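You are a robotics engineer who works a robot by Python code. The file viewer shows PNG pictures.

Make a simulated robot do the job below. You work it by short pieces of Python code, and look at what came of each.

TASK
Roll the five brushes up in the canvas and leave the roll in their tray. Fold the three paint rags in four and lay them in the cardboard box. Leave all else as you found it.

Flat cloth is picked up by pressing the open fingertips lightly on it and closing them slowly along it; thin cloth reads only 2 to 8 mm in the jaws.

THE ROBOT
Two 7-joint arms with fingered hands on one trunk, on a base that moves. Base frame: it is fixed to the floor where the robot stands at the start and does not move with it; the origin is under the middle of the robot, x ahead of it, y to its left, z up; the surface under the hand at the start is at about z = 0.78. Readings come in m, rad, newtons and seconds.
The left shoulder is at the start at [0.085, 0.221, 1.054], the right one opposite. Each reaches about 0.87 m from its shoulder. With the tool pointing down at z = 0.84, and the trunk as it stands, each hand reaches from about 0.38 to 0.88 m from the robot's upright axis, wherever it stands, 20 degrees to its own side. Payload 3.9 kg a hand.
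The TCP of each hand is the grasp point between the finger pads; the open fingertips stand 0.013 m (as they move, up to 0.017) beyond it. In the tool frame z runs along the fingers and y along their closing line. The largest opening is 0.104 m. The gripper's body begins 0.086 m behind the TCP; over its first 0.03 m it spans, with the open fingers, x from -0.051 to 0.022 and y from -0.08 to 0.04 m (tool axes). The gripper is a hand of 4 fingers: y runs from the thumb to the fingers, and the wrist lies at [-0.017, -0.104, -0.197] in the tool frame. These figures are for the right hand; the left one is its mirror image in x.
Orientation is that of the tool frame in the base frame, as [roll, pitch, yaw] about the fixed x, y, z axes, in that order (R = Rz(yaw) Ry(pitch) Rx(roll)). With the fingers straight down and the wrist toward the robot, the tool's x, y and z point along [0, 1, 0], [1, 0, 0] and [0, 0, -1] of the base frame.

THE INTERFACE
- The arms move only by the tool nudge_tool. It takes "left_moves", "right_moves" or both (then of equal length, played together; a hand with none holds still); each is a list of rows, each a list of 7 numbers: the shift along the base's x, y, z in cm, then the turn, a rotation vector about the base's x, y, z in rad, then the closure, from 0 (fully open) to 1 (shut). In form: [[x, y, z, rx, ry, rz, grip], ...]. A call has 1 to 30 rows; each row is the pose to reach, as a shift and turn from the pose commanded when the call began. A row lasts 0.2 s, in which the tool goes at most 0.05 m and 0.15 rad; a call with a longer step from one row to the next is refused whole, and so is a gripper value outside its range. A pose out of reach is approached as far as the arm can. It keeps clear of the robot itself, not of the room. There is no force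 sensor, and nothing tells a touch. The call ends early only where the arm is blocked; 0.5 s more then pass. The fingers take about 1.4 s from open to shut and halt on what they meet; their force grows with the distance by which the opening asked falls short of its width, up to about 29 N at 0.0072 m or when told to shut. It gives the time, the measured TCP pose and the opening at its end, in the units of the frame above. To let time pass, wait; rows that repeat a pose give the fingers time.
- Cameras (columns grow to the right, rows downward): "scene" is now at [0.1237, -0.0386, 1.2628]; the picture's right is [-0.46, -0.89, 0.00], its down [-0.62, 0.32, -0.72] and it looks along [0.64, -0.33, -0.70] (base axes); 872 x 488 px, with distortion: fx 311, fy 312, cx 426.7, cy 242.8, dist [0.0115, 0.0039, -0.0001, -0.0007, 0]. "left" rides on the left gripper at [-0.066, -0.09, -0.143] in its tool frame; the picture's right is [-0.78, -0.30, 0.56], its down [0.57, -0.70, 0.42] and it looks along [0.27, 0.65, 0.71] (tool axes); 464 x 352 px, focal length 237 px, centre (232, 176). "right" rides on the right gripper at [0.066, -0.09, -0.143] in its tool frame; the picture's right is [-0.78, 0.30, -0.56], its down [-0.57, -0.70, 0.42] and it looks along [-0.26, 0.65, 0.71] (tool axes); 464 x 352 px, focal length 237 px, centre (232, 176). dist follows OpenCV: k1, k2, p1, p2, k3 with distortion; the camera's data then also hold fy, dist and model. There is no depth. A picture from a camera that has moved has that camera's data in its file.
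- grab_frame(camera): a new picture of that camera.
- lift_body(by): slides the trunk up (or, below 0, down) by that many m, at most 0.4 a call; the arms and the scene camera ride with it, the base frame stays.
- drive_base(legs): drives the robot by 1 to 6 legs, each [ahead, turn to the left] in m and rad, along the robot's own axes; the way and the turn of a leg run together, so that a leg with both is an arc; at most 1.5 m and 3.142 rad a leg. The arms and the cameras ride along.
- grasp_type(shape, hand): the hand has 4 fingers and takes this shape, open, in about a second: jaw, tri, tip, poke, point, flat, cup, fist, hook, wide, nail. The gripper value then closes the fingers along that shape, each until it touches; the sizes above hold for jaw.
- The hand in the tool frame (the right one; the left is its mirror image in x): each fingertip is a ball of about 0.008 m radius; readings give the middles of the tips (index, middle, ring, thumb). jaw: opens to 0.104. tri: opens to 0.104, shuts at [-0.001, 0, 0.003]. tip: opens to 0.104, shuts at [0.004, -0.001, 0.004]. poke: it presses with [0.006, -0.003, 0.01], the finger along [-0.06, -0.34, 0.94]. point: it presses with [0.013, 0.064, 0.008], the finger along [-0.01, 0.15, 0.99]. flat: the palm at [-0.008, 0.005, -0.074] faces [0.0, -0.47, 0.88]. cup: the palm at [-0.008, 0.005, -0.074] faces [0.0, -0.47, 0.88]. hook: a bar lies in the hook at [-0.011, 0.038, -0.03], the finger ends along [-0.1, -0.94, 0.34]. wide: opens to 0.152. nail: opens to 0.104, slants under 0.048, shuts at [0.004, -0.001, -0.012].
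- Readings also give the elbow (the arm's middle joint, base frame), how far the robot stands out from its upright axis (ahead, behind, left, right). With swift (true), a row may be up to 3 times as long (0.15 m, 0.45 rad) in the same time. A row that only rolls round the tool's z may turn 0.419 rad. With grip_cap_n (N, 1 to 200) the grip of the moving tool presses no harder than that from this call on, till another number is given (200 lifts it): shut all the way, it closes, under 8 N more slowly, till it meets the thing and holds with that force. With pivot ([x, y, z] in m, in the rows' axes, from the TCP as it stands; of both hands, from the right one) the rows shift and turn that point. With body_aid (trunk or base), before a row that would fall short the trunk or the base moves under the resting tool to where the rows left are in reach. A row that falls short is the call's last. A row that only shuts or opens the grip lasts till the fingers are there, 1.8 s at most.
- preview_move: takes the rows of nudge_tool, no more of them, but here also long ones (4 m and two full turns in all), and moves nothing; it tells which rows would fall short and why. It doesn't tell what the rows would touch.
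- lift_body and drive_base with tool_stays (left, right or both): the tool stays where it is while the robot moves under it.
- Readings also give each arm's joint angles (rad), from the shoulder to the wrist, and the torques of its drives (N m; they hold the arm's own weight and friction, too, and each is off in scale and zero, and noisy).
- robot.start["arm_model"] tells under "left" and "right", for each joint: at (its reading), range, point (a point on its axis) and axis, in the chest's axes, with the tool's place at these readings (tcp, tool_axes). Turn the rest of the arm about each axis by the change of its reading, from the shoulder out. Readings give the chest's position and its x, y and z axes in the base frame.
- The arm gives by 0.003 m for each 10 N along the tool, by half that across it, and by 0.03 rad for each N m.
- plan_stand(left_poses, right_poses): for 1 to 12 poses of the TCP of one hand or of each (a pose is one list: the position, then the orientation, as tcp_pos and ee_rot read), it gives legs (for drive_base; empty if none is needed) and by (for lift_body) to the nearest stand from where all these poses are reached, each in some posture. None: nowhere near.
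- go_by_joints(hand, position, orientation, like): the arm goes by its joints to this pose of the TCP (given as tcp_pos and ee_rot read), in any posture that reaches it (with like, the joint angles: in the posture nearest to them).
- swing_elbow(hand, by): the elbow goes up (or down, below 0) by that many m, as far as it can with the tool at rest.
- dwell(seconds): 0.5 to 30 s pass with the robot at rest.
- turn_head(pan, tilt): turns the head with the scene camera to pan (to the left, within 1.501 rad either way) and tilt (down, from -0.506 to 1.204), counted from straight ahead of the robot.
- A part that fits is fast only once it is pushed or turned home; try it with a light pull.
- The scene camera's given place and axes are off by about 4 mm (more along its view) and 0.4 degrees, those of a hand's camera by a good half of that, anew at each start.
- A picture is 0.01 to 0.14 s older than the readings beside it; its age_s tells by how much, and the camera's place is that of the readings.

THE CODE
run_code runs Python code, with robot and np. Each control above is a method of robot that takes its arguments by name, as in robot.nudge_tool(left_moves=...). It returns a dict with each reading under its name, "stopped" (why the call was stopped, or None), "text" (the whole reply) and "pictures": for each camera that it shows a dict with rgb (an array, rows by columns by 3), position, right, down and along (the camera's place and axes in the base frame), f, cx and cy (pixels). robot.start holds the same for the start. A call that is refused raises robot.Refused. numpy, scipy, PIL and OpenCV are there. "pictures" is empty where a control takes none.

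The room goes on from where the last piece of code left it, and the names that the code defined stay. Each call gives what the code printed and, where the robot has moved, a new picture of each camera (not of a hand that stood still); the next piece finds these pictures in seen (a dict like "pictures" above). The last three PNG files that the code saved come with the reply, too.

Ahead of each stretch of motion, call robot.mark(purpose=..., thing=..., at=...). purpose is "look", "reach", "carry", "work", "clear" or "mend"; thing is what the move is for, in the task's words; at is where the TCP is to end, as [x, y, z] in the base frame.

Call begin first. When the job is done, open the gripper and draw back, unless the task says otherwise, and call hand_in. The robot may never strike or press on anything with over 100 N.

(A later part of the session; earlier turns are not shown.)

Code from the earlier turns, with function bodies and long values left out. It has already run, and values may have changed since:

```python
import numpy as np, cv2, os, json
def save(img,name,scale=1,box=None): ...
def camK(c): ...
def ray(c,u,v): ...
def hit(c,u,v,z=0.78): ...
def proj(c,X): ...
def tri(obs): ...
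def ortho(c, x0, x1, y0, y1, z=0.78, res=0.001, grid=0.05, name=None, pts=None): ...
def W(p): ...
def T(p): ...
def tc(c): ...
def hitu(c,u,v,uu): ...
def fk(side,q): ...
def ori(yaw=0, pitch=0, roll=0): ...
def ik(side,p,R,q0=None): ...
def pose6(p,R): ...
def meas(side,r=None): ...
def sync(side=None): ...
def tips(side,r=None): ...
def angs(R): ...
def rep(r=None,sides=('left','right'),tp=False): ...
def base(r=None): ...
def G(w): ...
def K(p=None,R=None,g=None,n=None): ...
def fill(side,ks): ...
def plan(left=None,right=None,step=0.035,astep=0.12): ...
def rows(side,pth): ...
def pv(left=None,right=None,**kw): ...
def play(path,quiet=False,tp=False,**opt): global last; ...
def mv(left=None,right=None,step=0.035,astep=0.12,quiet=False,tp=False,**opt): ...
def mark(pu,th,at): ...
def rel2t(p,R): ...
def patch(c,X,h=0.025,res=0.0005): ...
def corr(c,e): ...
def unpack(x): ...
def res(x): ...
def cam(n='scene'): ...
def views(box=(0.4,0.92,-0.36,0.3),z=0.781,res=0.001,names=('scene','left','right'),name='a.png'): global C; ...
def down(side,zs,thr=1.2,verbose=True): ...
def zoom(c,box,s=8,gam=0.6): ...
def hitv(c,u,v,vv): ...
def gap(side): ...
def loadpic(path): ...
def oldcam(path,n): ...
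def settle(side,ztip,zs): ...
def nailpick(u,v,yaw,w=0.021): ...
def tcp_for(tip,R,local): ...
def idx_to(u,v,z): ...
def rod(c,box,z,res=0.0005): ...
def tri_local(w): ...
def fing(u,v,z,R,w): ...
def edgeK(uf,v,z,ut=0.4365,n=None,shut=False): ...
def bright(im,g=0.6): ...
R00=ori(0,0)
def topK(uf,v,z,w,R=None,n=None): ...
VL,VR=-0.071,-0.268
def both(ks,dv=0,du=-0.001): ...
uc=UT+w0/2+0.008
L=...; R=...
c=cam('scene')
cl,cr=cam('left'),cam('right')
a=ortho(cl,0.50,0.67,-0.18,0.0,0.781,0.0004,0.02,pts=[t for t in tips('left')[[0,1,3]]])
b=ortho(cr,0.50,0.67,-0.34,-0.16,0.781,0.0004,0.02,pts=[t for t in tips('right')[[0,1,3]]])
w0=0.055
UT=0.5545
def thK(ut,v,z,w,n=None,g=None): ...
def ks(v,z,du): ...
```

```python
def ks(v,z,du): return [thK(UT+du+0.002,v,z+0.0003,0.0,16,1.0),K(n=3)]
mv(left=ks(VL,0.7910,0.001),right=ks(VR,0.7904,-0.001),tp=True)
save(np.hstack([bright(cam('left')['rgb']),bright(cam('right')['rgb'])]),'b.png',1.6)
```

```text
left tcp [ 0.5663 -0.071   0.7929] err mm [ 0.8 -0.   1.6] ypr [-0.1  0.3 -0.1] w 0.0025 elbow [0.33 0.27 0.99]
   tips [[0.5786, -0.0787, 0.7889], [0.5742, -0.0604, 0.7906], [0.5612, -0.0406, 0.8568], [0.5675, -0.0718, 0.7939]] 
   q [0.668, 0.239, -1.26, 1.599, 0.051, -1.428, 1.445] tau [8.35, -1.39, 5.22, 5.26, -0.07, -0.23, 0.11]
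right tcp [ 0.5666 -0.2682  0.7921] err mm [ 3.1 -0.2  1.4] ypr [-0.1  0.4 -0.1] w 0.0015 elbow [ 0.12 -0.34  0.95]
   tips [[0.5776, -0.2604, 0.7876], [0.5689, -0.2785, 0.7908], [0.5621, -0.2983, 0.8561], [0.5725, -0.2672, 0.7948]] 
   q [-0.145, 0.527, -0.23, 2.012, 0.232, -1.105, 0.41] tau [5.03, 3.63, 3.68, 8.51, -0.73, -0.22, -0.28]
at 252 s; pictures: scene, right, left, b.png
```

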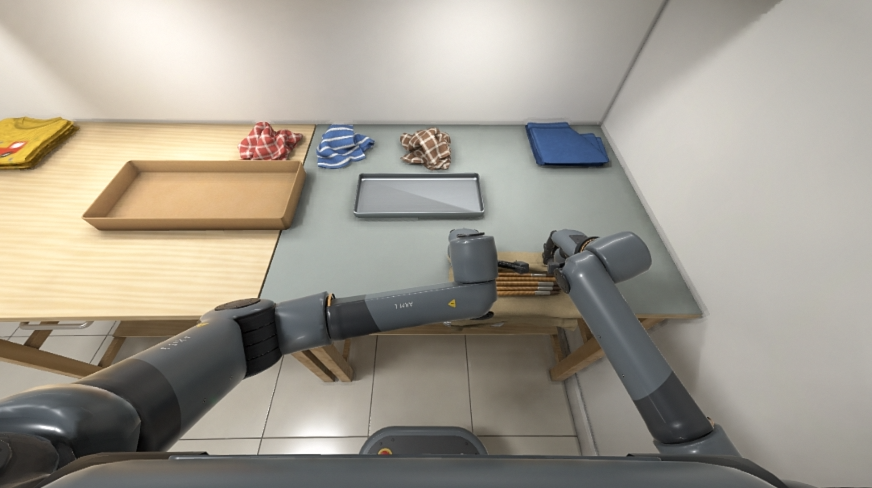

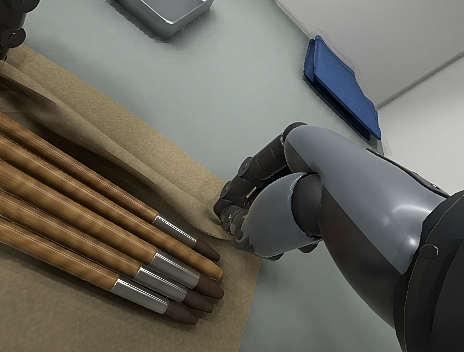

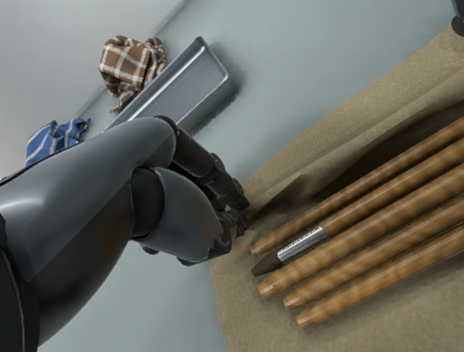

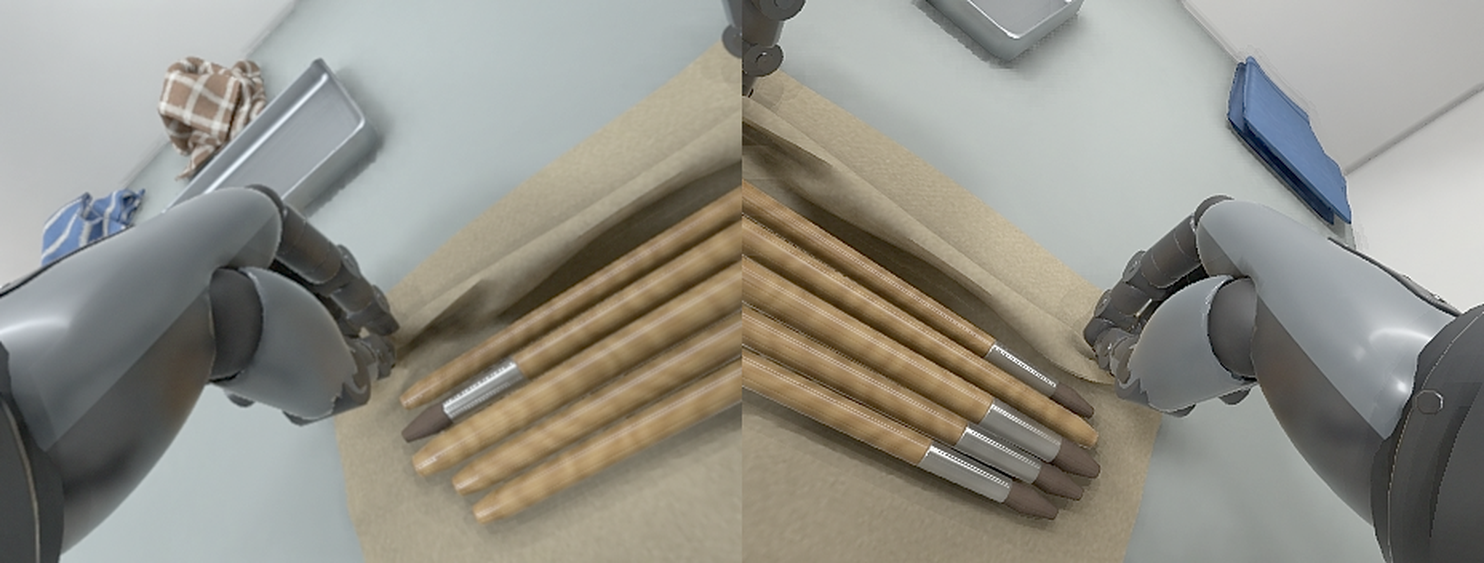

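```python
mark('work','canvas',[0.63,VR,0.825])
L,R=both([(0.578,0.797,0,1.0,3),(0.608,0.810,0,1.0,7)])
mv(left=L,right=R,tp=True)
cl,cr=cam('left'),cam('right')
a=ortho(cl,0.44,0.69,-0.18,0.0,0.785,0.0005,0.02,pts=[t for t in tips('left')[[0,1,3]]])
b=ortho(cr,0.44,0.69,-0.34,-0.16,0.785,0.0005,0.02,pts=[t for t in tips('right')[[0,1,3]]])
save(np.hstack([a,b]),'a.png',1.5)
c=cam('scene'); ortho(c,0.36,0.75,-0.42,0.06,0.785,0.0007,0.05,'c.png')
```

```text
left tcp [ 0.608  -0.0712  0.8095] err mm [-0.  -0.2 -0.5] ypr [ 0.  -0.1  0.1] w 0.0009 elbow [0.35 0.26 1.  ]
   tips [[0.6196, -0.0788, 0.8044], [0.6147, -0.0605, 0.8062], [0.6032, -0.041, 0.8736], [0.6092, -0.0723, 0.8104]] 
   q [0.752, 0.218, -1.206, 1.508, 0.134, -1.393, 1.386] tau [12.45, -0.7, 7.64, 5.84, -1.33, 0.2, 0.24]
right tcp [ 0.6081 -0.2677  0.8103] err mm [1.1 0.3 0.3] ypr [-0.1  0.   0.1] w 0.0001 elbow [ 0.16 -0.34  0.95]
   tips [[0.618, -0.2607, 0.8062], [0.609, -0.2786, 0.8093], [0.604, -0.2979, 0.8743], [0.6143, -0.2663, 0.8122]] 
   q [0.003, 0.531, -0.229, 1.92, 0.284, -1.161, 0.403] tau [9.41, 4.73, 5.72, 11.12, -1.25, 0.69, -0.11]
at 255 s; pictures: scene, right, left, a.png, c.png
```

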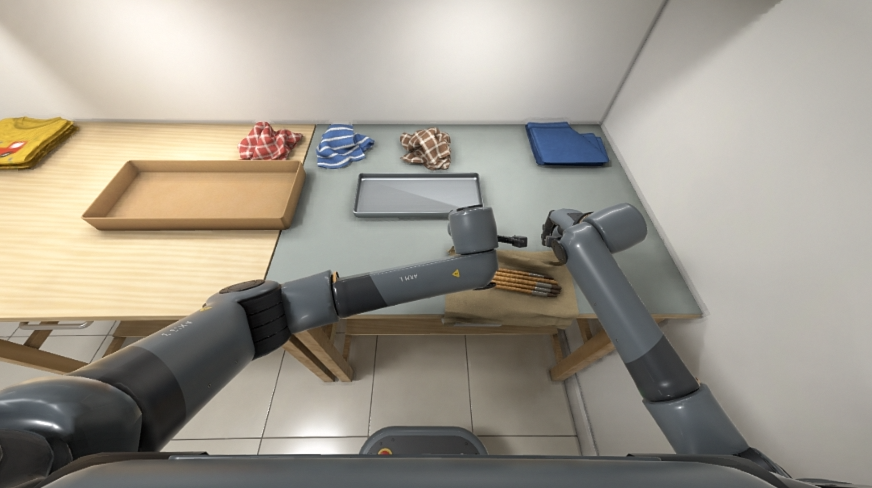

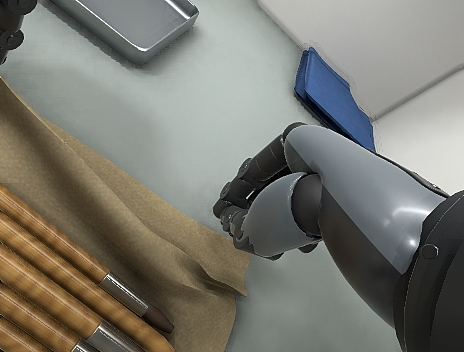

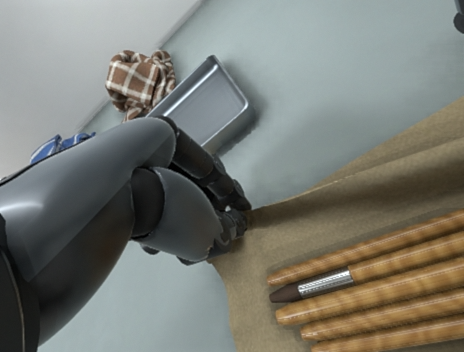

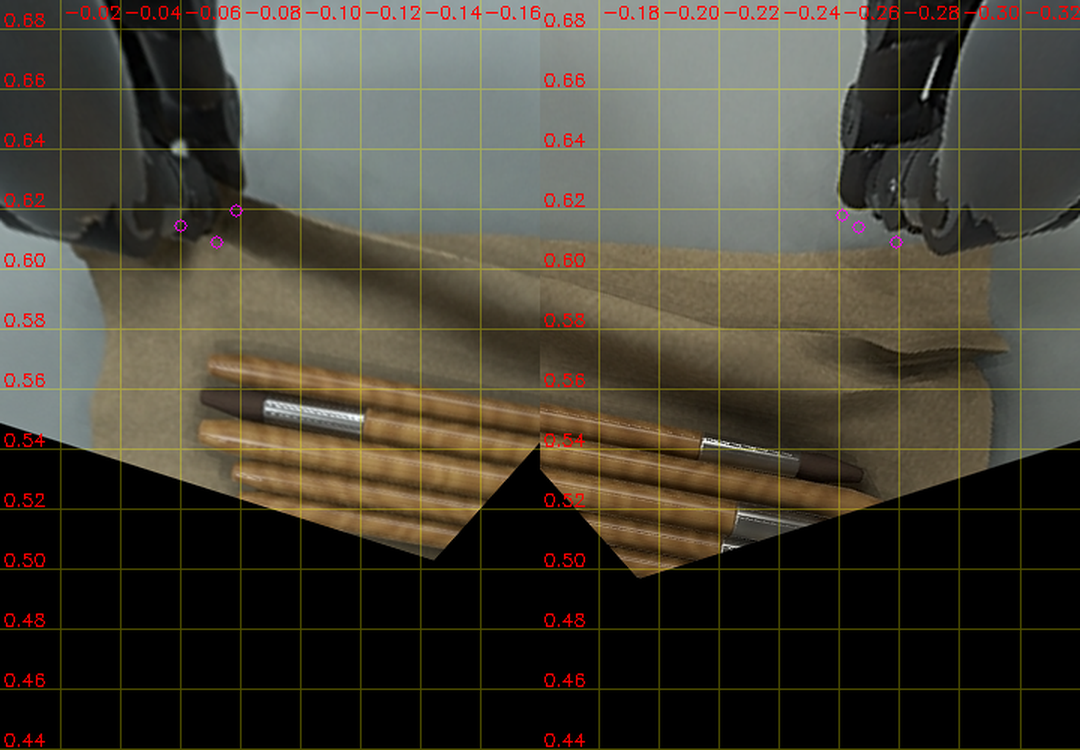

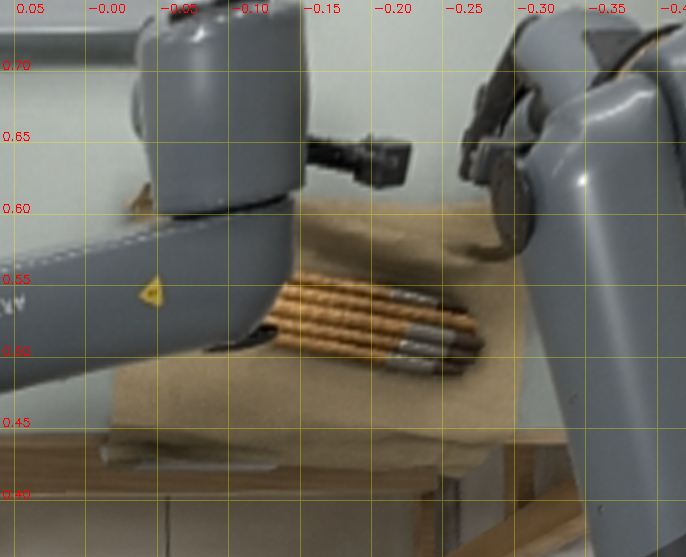

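```python
mark('mend','canvas',[0.558,-0.272,0.791])
VR2=-0.272; w0=0.037; UT=0.5445
mv(right=[thK(0.555,VR2,0.815,w0,3),thK(UT,VR2,0.806,w0,2),thK(UT,VR2,0.795,w0,2),thK(UT,VR2,0.7895,w0,2),K(n=1)],tp=True)
cr=cam('right')
b=ortho(cr,0.47,0.65,-0.34,-0.16,0.783,0.0004,0.02,pts=[t for t in tips('right')[[0,1,3]]])
save(b,'a.png',1.5)
```

```text
right tcp [ 0.573  -0.2713  0.7933] err mm [2.  0.7 3.8] ypr [-0.1  0.3  0. ] w 0.0364 elbow [ 0.12 -0.34  0.95]
   tips [[0.5991, -0.2618, 0.7899], [0.5984, -0.283, 0.7899], [0.5652, -0.3019, 0.8478], [0.5458, -0.2713, 0.7897]] 
   q [-0.12, 0.527, -0.223, 1.99, 0.248, -1.108, 0.4] tau [5.88, 3.93, 3.82, 7.76, -0.56, 0.07, -0.14]
at 257 s; pictures: scene, right, a.png
```

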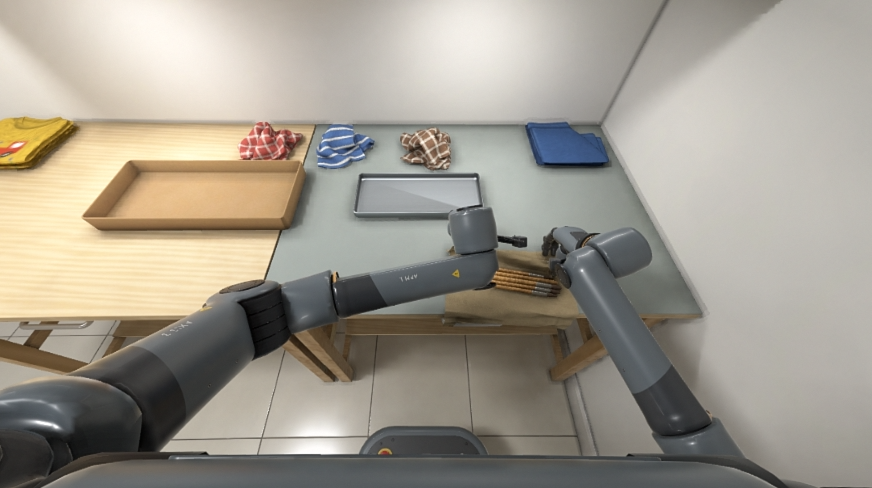

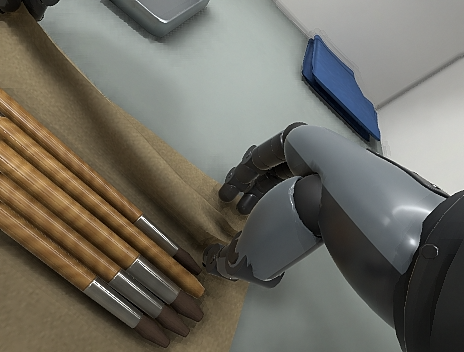

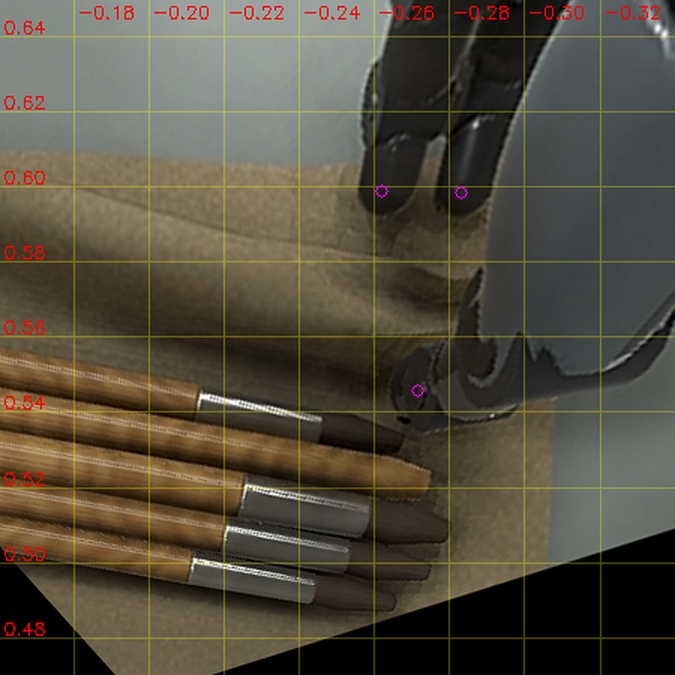

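```python
mv(right=[K([0.561,VR2,0.7903],R00,1.0,13),K(n=3)],tp=True)
im1=cam('right')['rgb']
mv(right=[K([0.566,VR2,0.797],R00,1.0,2),K([0.585,VR2,0.803],R00,1.0,4)],tp=True)
cr=cam('right')
save(np.hstack([bright(im1),bright(cr['rgb'])]),'b.png',1.6)
b=ortho(cr,0.47,0.65,-0.34,-0.16,0.783,0.0004,0.02,pts=[t for t in tips('right')[[0,1,3]]])
save(b,'a.png',1.5)
```

```text
right tcp [ 0.5641 -0.2715  0.7941] err mm [3.1 0.5 3.8] ypr [-0.1  0.3  0.1] w 0.004 elbow [ 0.11 -0.34  0.95]
   tips [[0.5764, -0.2634, 0.7902], [0.5699, -0.2826, 0.792], [0.5593, -0.3021, 0.8579], [0.5643, -0.2704, 0.7949]] 
   q [-0.155, 0.529, -0.22, 2.019, 0.241, -1.105, 0.401] tau [5.19, 3.61, 3.91, 8.36, -0.67, -0.08, -0.25]
right tcp [ 0.5853 -0.2714  0.8039] err mm [0.3 0.6 0.9] ypr [-0. -0.  0.] w 0.0039 elbow [ 0.14 -0.34  0.95]
   tips [[0.5976, -0.2633, 0.7999], [0.5911, -0.2825, 0.8018], [0.5809, -0.302, 0.8678], [0.5855, -0.2703, 0.8047]] 
   q [-0.072, 0.532, -0.22, 1.974, 0.271, -1.143, 0.4] tau [8.52, 4.88, 5.53, 11.09, -1.19, 0.72, -0.14]
at 263 s; pictures: scene, right, b.png, a.png
```

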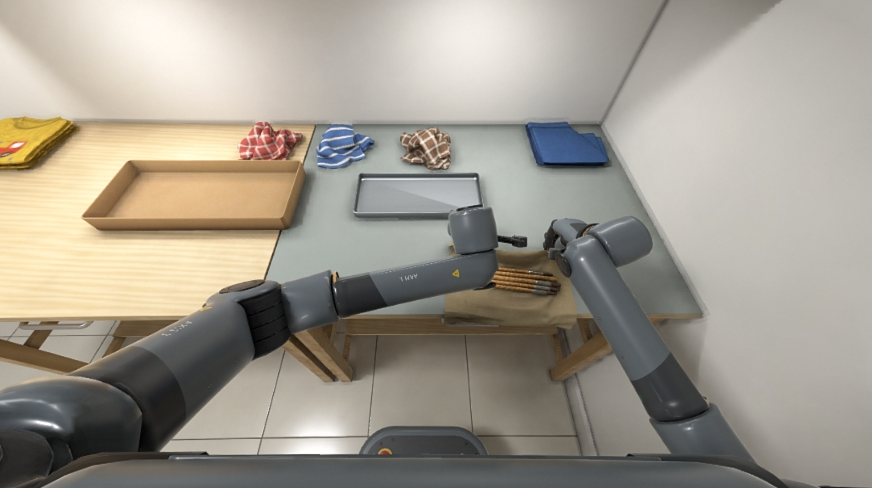

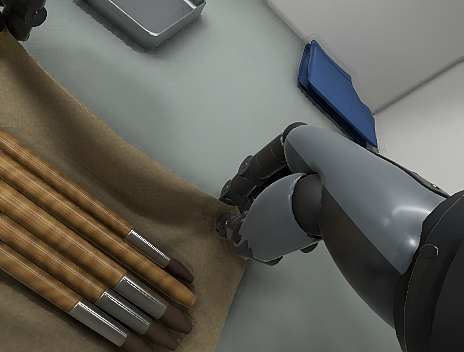

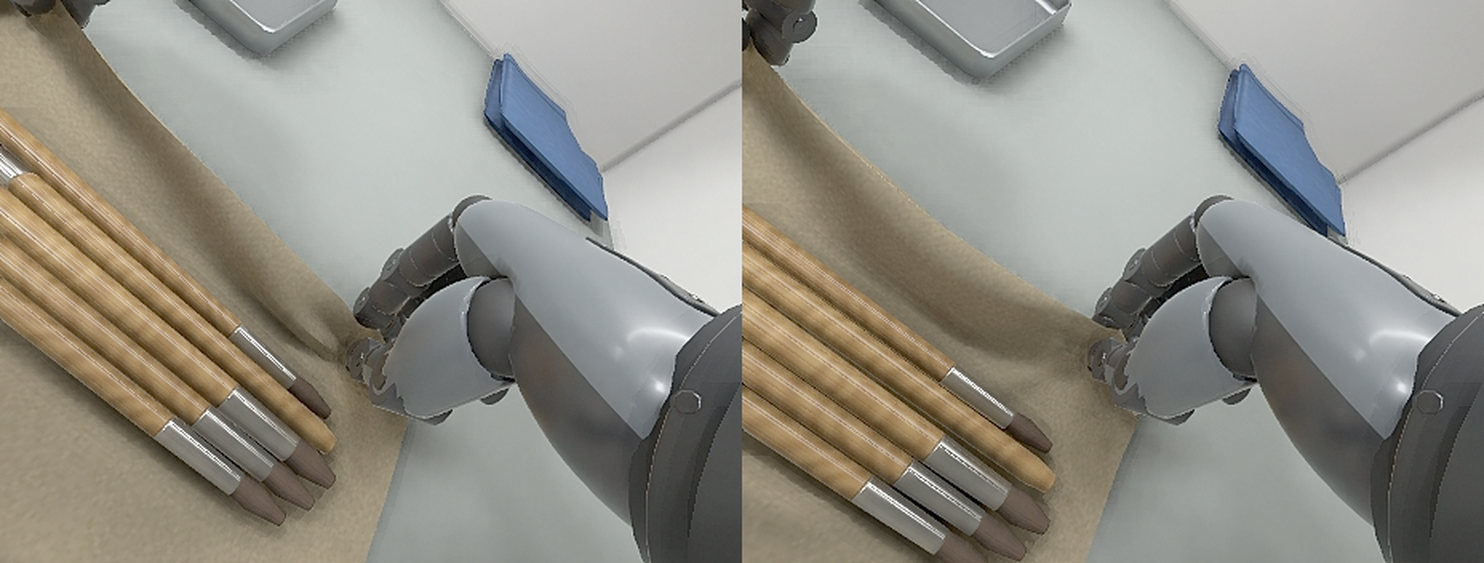

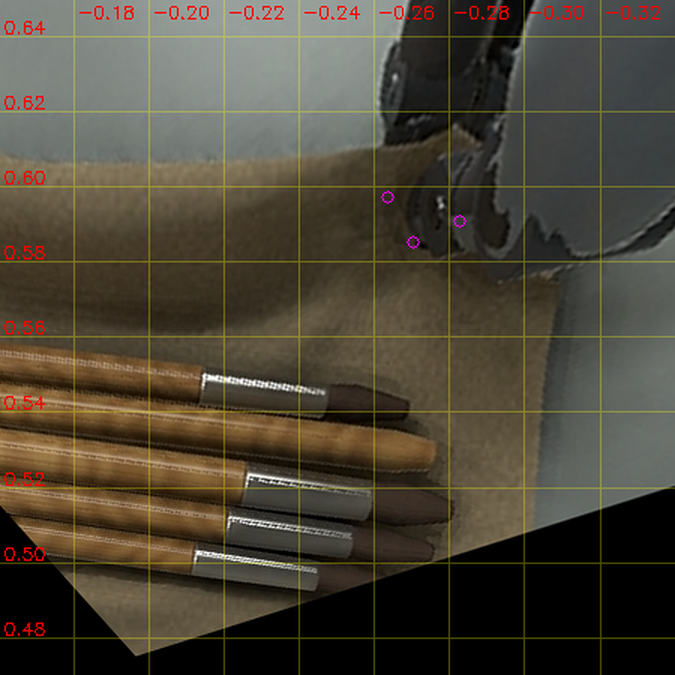

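```python
mark('work','canvas',[0.62,VR2,0.826])
mv(left=[K([0.610,VL,0.813],R00,1.0,4),K([0.622,VL,0.829],R00,1.0,6)],right=[K([0.602,VR2,0.810],R00,1.0,4),K([0.616,VR2,0.826],R00,1.0,6)],tp=True)
c=cam('scene'); ortho(c,0.36,0.75,-0.42,0.06,0.785,0.0007,0.05,'c.png')
save(zoom(c,(420,240,610,350),6),'a.png')
```

```text
left tcp [ 0.6211 -0.0718  0.8283] err mm [-0.9 -0.8 -0.7] ypr [0.  0.  0.1] w 0.0008 elbow [0.36 0.26 1.01]
   tips [[0.6327, -0.0794, 0.8232], [0.6278, -0.0611, 0.825], [0.6162, -0.0416, 0.8924], [0.6223, -0.0729, 0.8292]] 
   q [0.782, 0.216, -1.169, 1.506, 0.164, -1.408, 1.353] tau [13.04, -1.03, 7.8, 5.97, -1.33, 0.15, 0.21]
right tcp [ 0.6163 -0.2718  0.8262] err mm [0.3 0.2 0.2] ypr [-0.  -0.  -0.1] w 0.0039 elbow [ 0.17 -0.34  0.95]
   tips [[0.6286, -0.2637, 0.8222], [0.6221, -0.2829, 0.8241], [0.612, -0.3023, 0.8901], [0.6165, -0.2707, 0.827]] 
   q [0.04, 0.541, -0.211, 1.922, 0.312, -1.199, 0.394] tau [10.85, 4.64, 5.92, 10.5, -1.22, 0.76, -0.12]
at 266 s; pictures: scene, right, left, c.png, a.png
```

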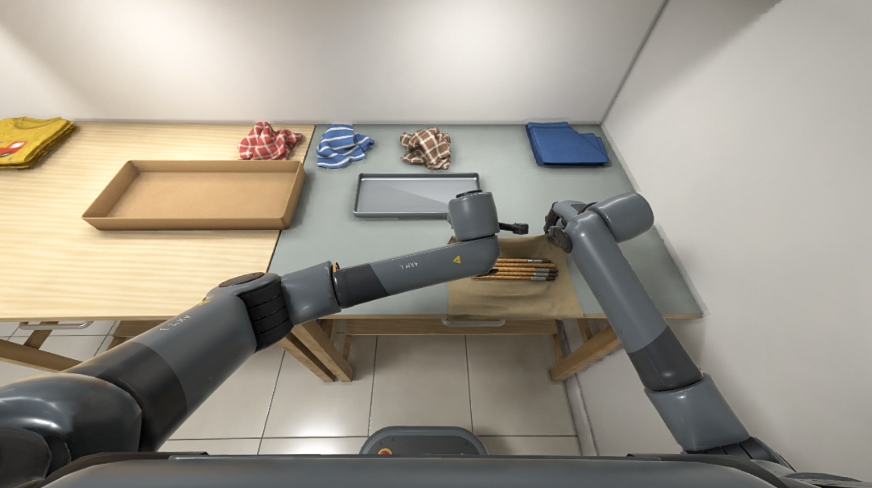

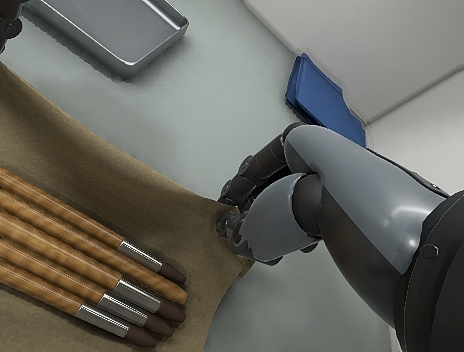

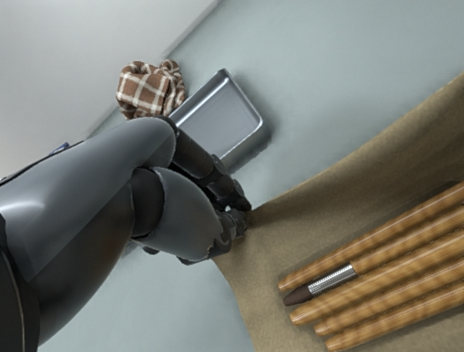

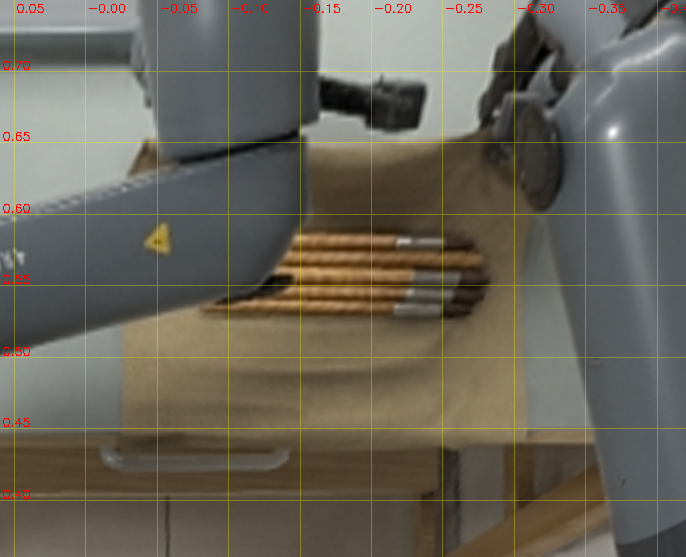

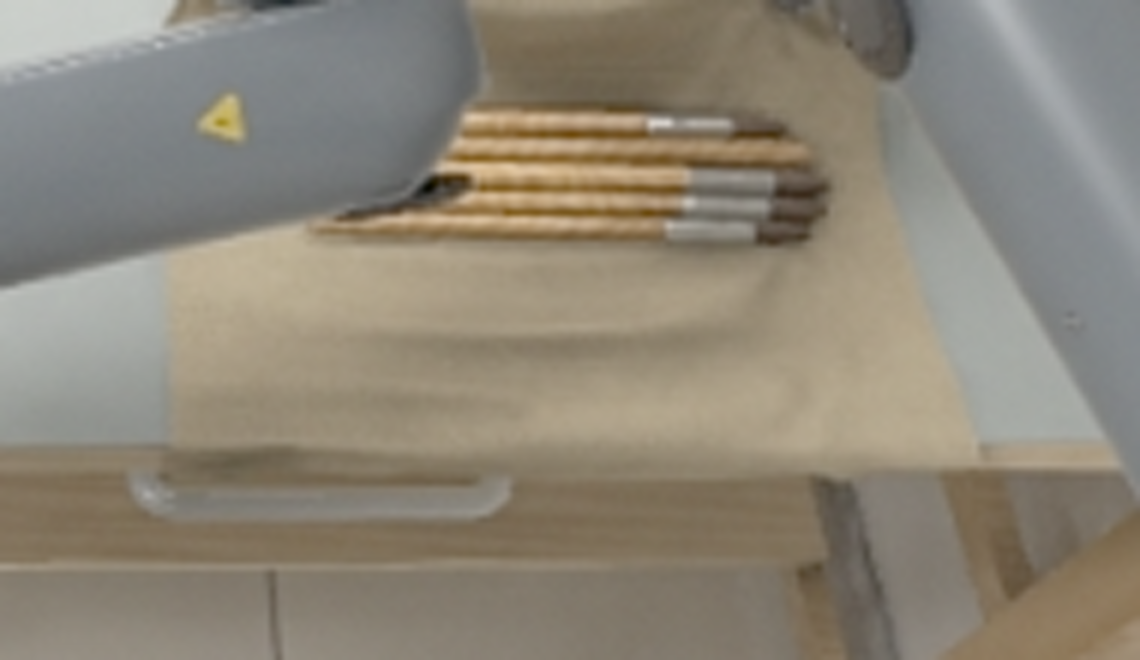

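```python
mark('work','canvas',[0.563,VR2,0.859])
mv(left=[K([0.594,VL,0.839],R00,1.0,4),K([0.569,VL,0.863],R00,1.0,8)],right=[K([0.588,VR2,0.835],R00,1.0,4),K([0.563,VR2,0.858],R00,1.0,8)],tp=True)
c=cam('scene'); ortho(c,0.36,0.75,-0.42,0.06,0.785,0.0007,0.05,'c.png')
save(zoom(c,(420,240,610,350),6),'a.png')
```

```text
left tcp [ 0.5682 -0.0718  0.8629] err mm [-0.8 -0.8 -0.1] ypr [0.  0.  0.1] w 0.0003 elbow [0.35 0.27 1.  ]
   tips [[0.5798, -0.0794, 0.8578], [0.5749, -0.0611, 0.8596], [0.5633, -0.0416, 0.927], [0.5694, -0.0729, 0.8638]] 
   q [0.733, 0.251, -1.18, 1.738, 0.131, -1.588, 1.386] tau [11.03, -2.59, 7.14, 5.9, -1.28, 0.19, 0.19]
right tcp [ 0.5646 -0.2724  0.8597] err mm [ 1.6 -0.4  1.7] ypr [-0. -0.  0.] w 0.0039 elbow [ 0.13 -0.35  0.96]
   tips [[0.5769, -0.2643, 0.8557], [0.5704, -0.2835, 0.8576], [0.5602, -0.303, 0.9236], [0.5648, -0.2713, 0.8605]] 
   q [-0.11, 0.569, -0.157, 2.157, 0.318, -1.288, 0.408] tau [8.63, 4.57, 5.39, 10.4, -1.18, 0.65, -0.11]
at 269 s; pictures: scene, right, left, c.png, a.png
```

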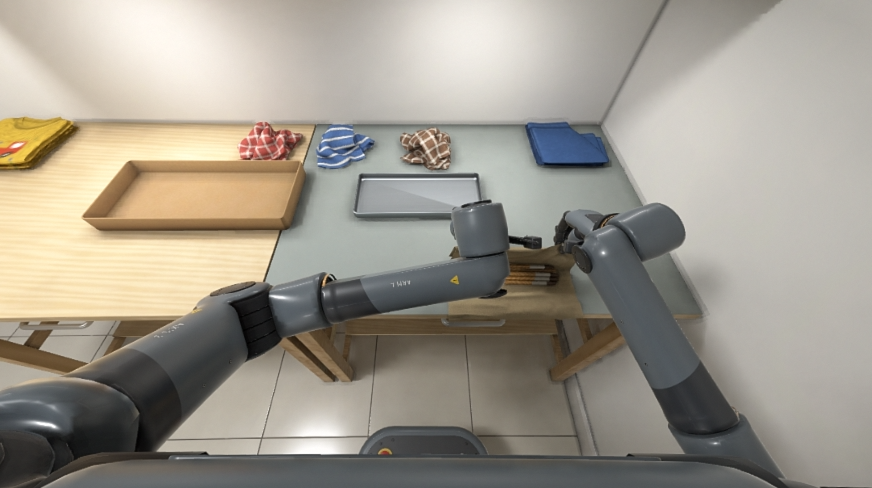

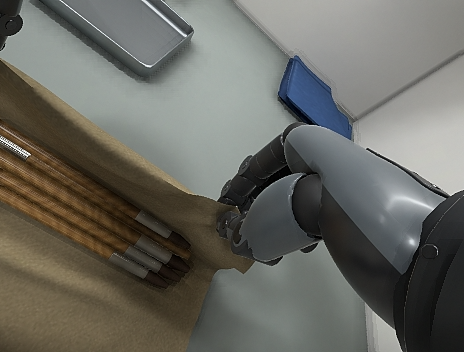

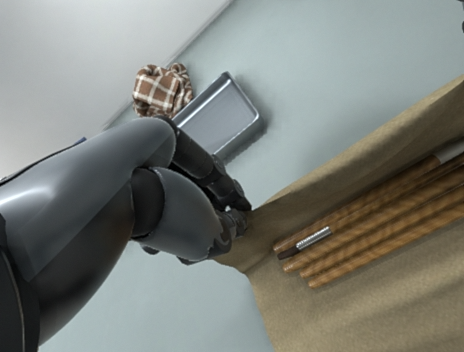

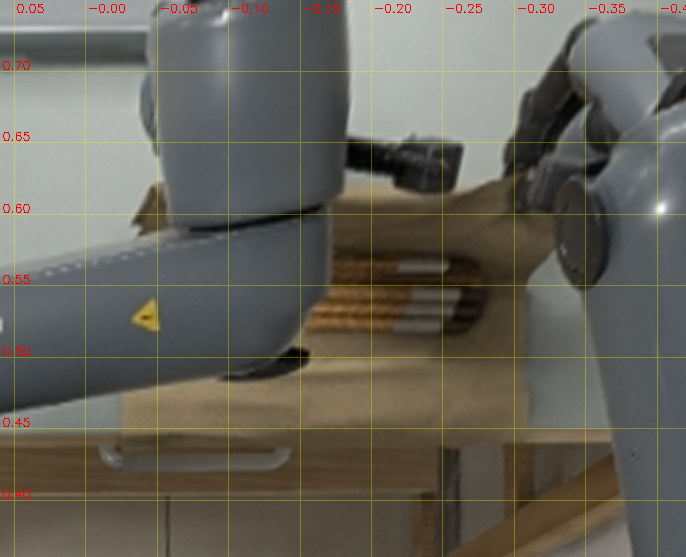

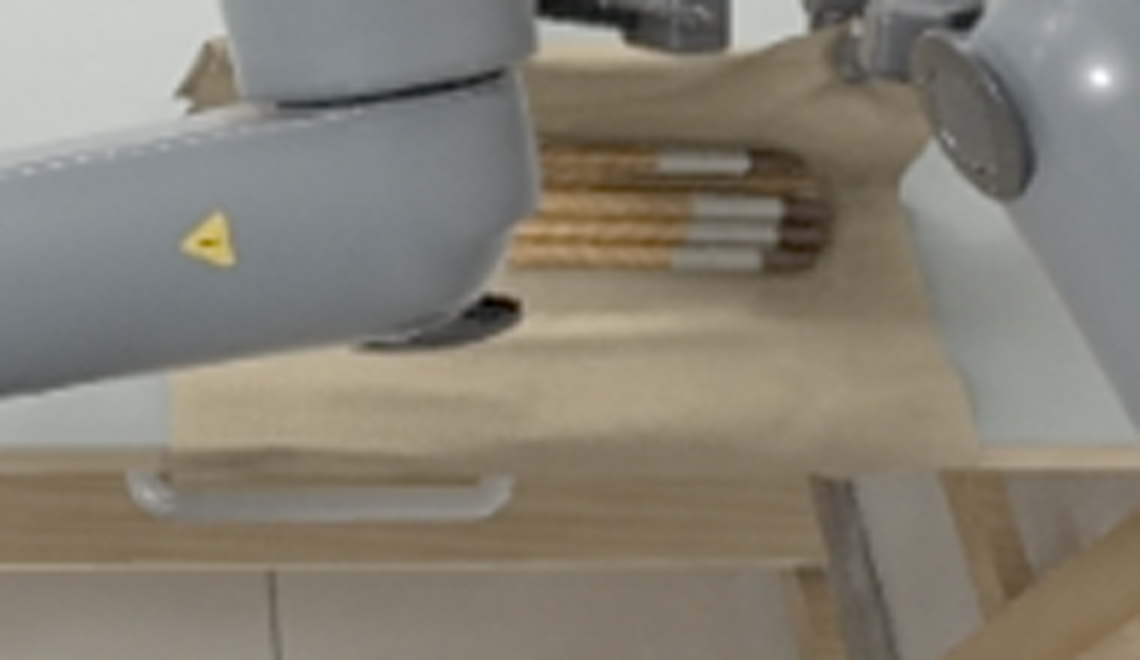

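```python
mv(left=[K([0.544,VL,0.886],R00,1.0,8)],right=[K([0.538,VR2,0.881],R00,1.0,8)],tp=False)
c=cam('scene'); ortho(c,0.36,0.75,-0.42,0.06,0.785,0.0007,0.05,'c.png')
cl,cr=cam('left'),cam('right')
a=ortho(cl,0.40,0.62,-0.18,0.02,0.785,0.0005,0.02)
b=ortho(cr,0.40,0.62,-0.34,-0.16,0.785,0.0005,0.02)
save(np.hstack([bright(a),bright(b)]),'a.png',1.5)
```

```text
left tcp [ 0.5432 -0.0701  0.886 ] err mm [-0.8  0.9  0. ] ypr [0.  0.  0.1] w 0.0003 elbow [0.34 0.27 1.  ]
right tcp [ 0.5378 -0.2719  0.8809] err mm [-0.2  0.1 -0.1] ypr [-0.  0. -0.] w 0.0039 elbow [ 0.11 -0.35  0.96]
at 273 s; pictures: scene, right, left, c.png, a.png
```

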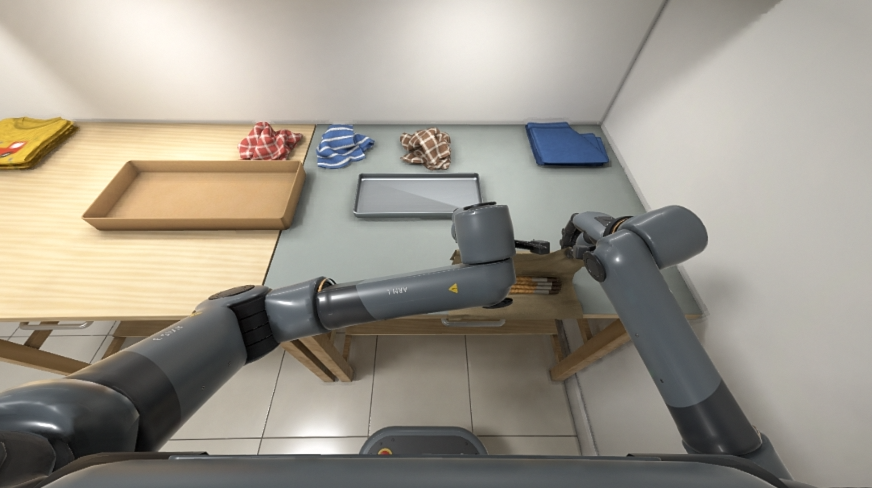

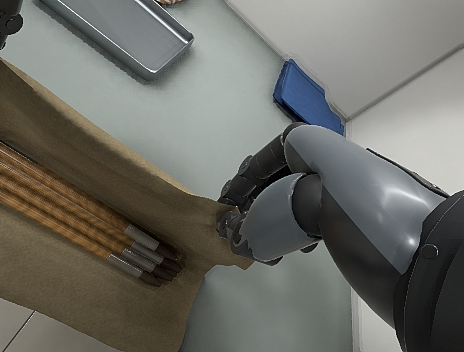

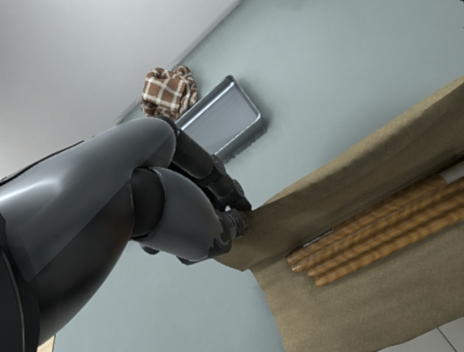

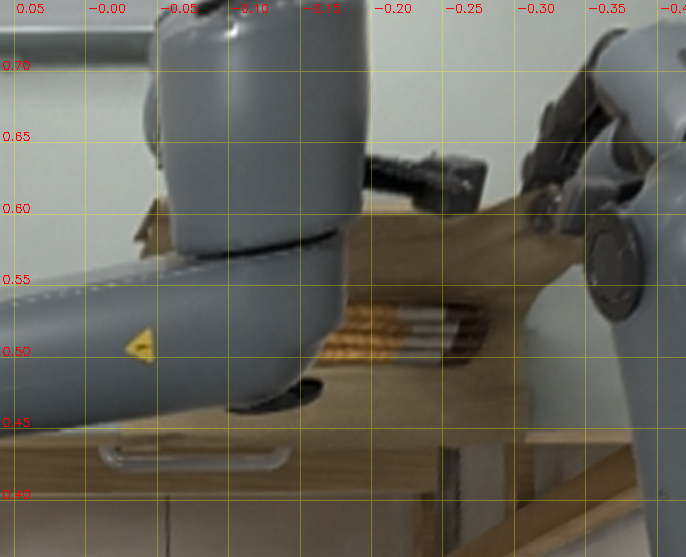

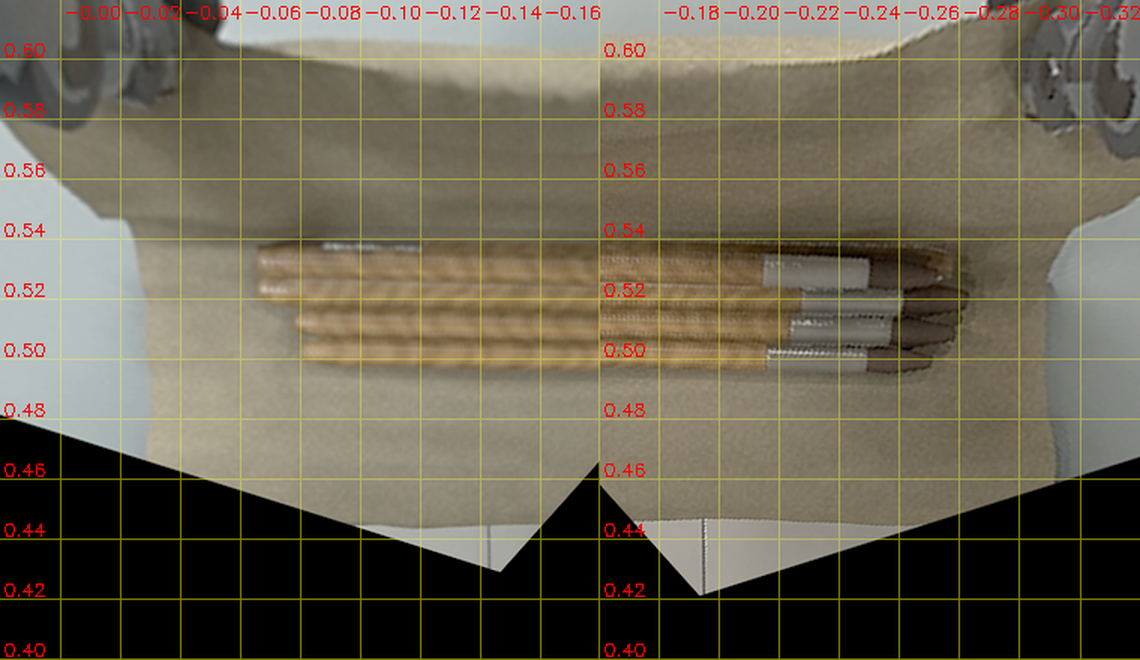

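```python
def vortho(c,u,v0,v1,z0,z1,res=0.0005,grid=0.01):
    H=int((z1-z0)/res);Wd=int((v1-v0)/res)
    zs=z1-(np.arange(H)+.5)*res; vs=v1-(np.arange(Wd)+.5)*res
    ZZ,VV=np.meshgrid(zs,vs,indexing='ij')
    uv=proj(c,np.stack([np.full(ZZ.size,u),VV.ravel(),ZZ.ravel()],1)).astype(np.float32)
    im=cv2.remap(np.ascontiguousarray(c['rgb']),uv[:,0].reshape(H,Wd),uv[:,1].reshape(H,Wd),cv2.INTER_CUBIC)
    im=np.ascontiguousarray(im)
    for z in np.arange(np.ceil(z0/grid)*grid,z1,grid):
        r=int((z1-z)/res); cv2.line(im,(0,r),(30,r),(255,255,0),1); cv2.line(im,(Wd-30,r),(Wd,r),(255,255,0),1); cv2.putText(im,'%.2f'%z,(32,r+4),0,0.35,(255,0,0),1)
    return im
ims=[cam('scene') for _ in range(4)]
c=dict(ims[0]); c['rgb']=np.mean([i['rgb'] for i in ims],0).astype(np.uint8)
print(c['position'])
im=vortho(c,0.446,-0.38,0.06,0.68,0.82)
im=np.clip((im.astype(float)-40)*1.8,0,255)
save(im,'a.png',1.7)
```

```text
[0.1873 0.0222 1.4065]
at 273 s; pictures: a.png
```

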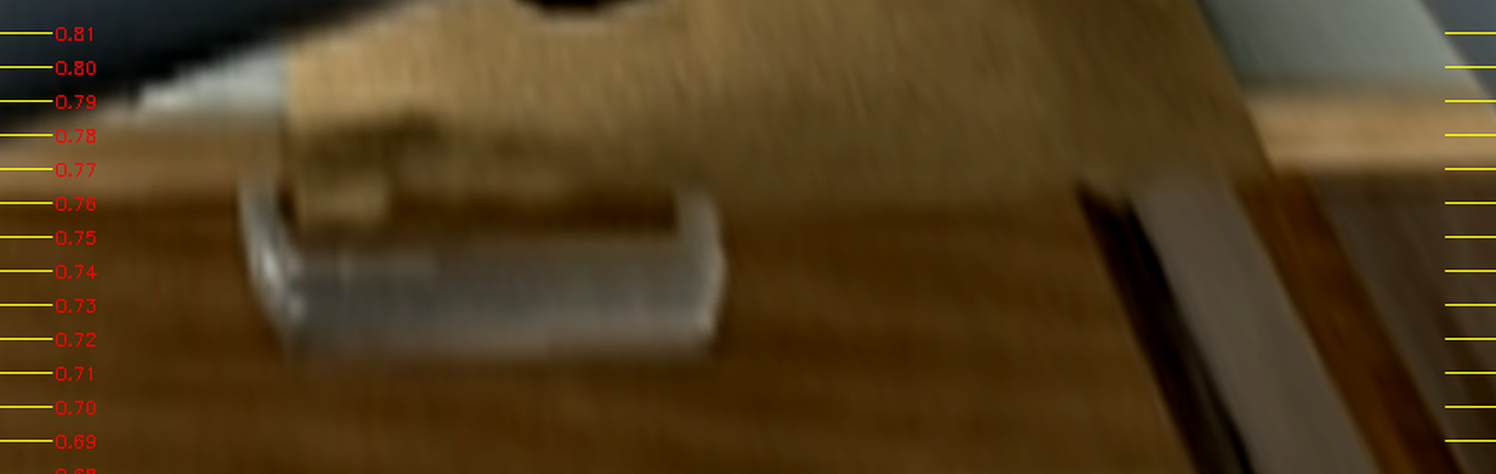

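```python
mark('work','canvas',[0.645,VR2,0.803])
def arc(v,du,dz,pull):
    ks=[K([0.526+du,v,0.892+dz],R00,1.0,4)]
    r=0.107+dz
    for a,p in((68,4),(45,8),(25,12)):
        ks.append(K([0.527+du*0.3+r*np.cos(np.radians(a)),v,0.783+r*np.sin(np.radians(a))],ori(0,p),1.0,3))
    ks.append(K([0.634+du+pull,v,0.803],ori(0,15),1.0,4))
    return ks
mv(left=arc(VL,0.006,0.005,0.010),right=arc(VR2,0,0,0.005))
ims=[cam('scene') for _ in range(4)]
c=dict(ims[0]); c['rgb']=np.mean([i['rgb'] for i in ims],0).astype(np.uint8)
ortho(c,0.40,0.75,-0.40,0.04,0.780,0.0005,0.05,'c.png')
save(zoom(c,(420,280,610,340),7),'a.png')
```

```text
left tcp [ 0.6494 -0.0721  0.8024] err mm [-0.6 -1.1 -0.6] ypr [-0.3 14.9  0. ] w 0.0004 elbow [0.35 0.26 1.  ]
right tcp [ 0.6386 -0.2713  0.8037] err mm [-0.4  0.7  0.7] ypr [ 0.  15.   0.1] w 0.0039 elbow [ 0.14 -0.32  0.94]
at 277 s; pictures: scene, right, left, c.png, a.png
```

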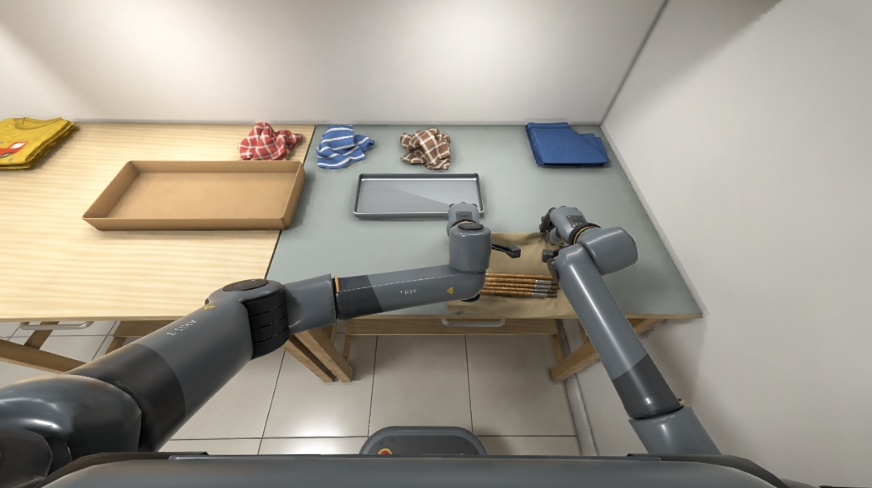

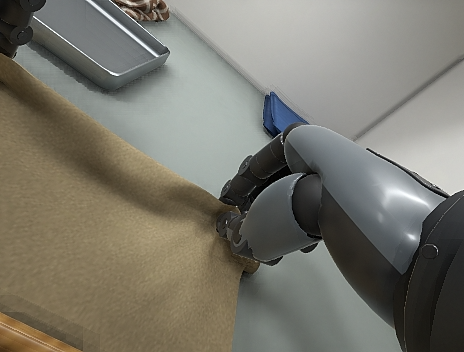

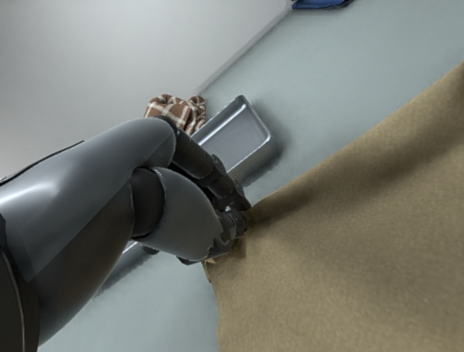

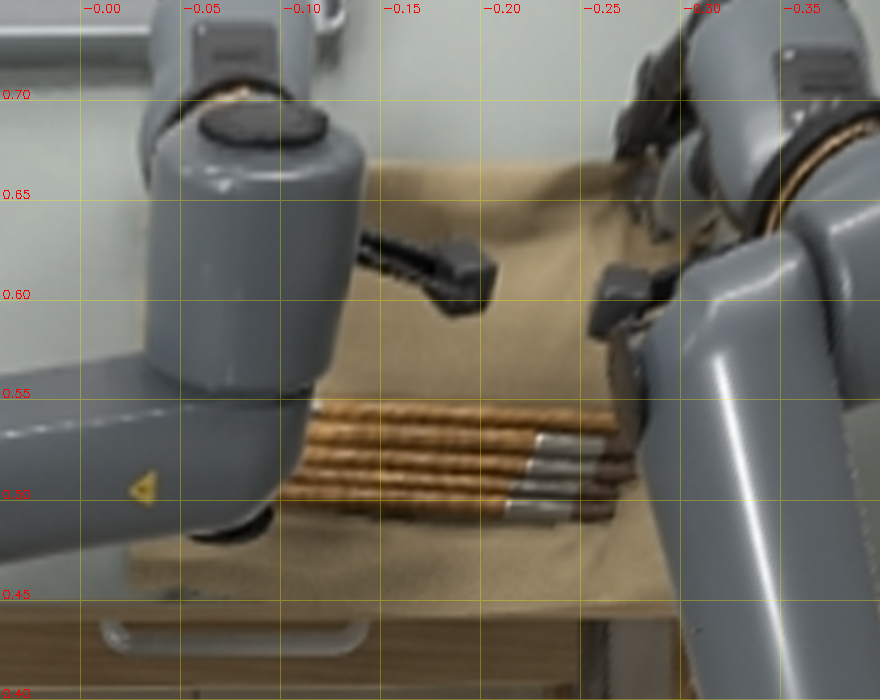

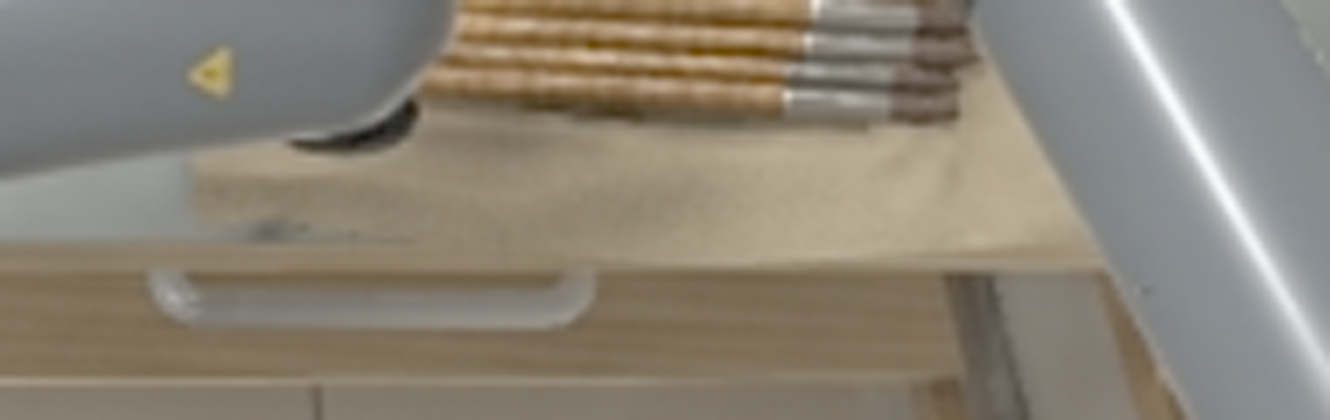

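```python
mark('reach','canvas',[0.455,-0.26,0.83])
def ks(v,u,v2):
    R15=ori(0,15);w=0.03
    p=np.array([u,v,0.803])+R15@np.array([0,w/2,0])
    return [K(p,R15,G(w),4),K(p+[-0.005,0,0.03],R15,G(0.035),2),K([0.56,(v+v2)/2,0.85],ori(0,12),G(0.04)),K([0.47,v2,0.84],ori(0,10),G(0.04))]
mv(left=ks(VL,0.65,-0.075),right=ks(VR2,0.639,-0.262))
cl,cr=cam('left'),cam('right')
a=ortho(cl,0.42,0.60,-0.18,0.0,0.781,0.0004,0.02)
b=ortho(cr,0.42,0.60,-0.34,-0.16,0.781,0.0004,0.02)
save(np.hstack([bright(a),bright(b)]),'a.png',1.6)
c=cam('scene');ortho(c,0.40,0.75,-0.40,0.04,0.780,0.0005,0.05,'c.png')
```

```text
left tcp [ 0.4678 -0.0741  0.8407] err mm [-2.2  0.9  0.7] ypr [-0.  10.  -0.1] w 0.0408 elbow [0.3  0.28 0.97]
right tcp [ 0.47   -0.2625  0.8403] err mm [ 0.  -0.5  0.3] ypr [-0.  10.2  0.1] w 0.0376 elbow [-0.01 -0.32  0.98]
at 281 s; pictures: scene, right, left, a.png, c.png
```

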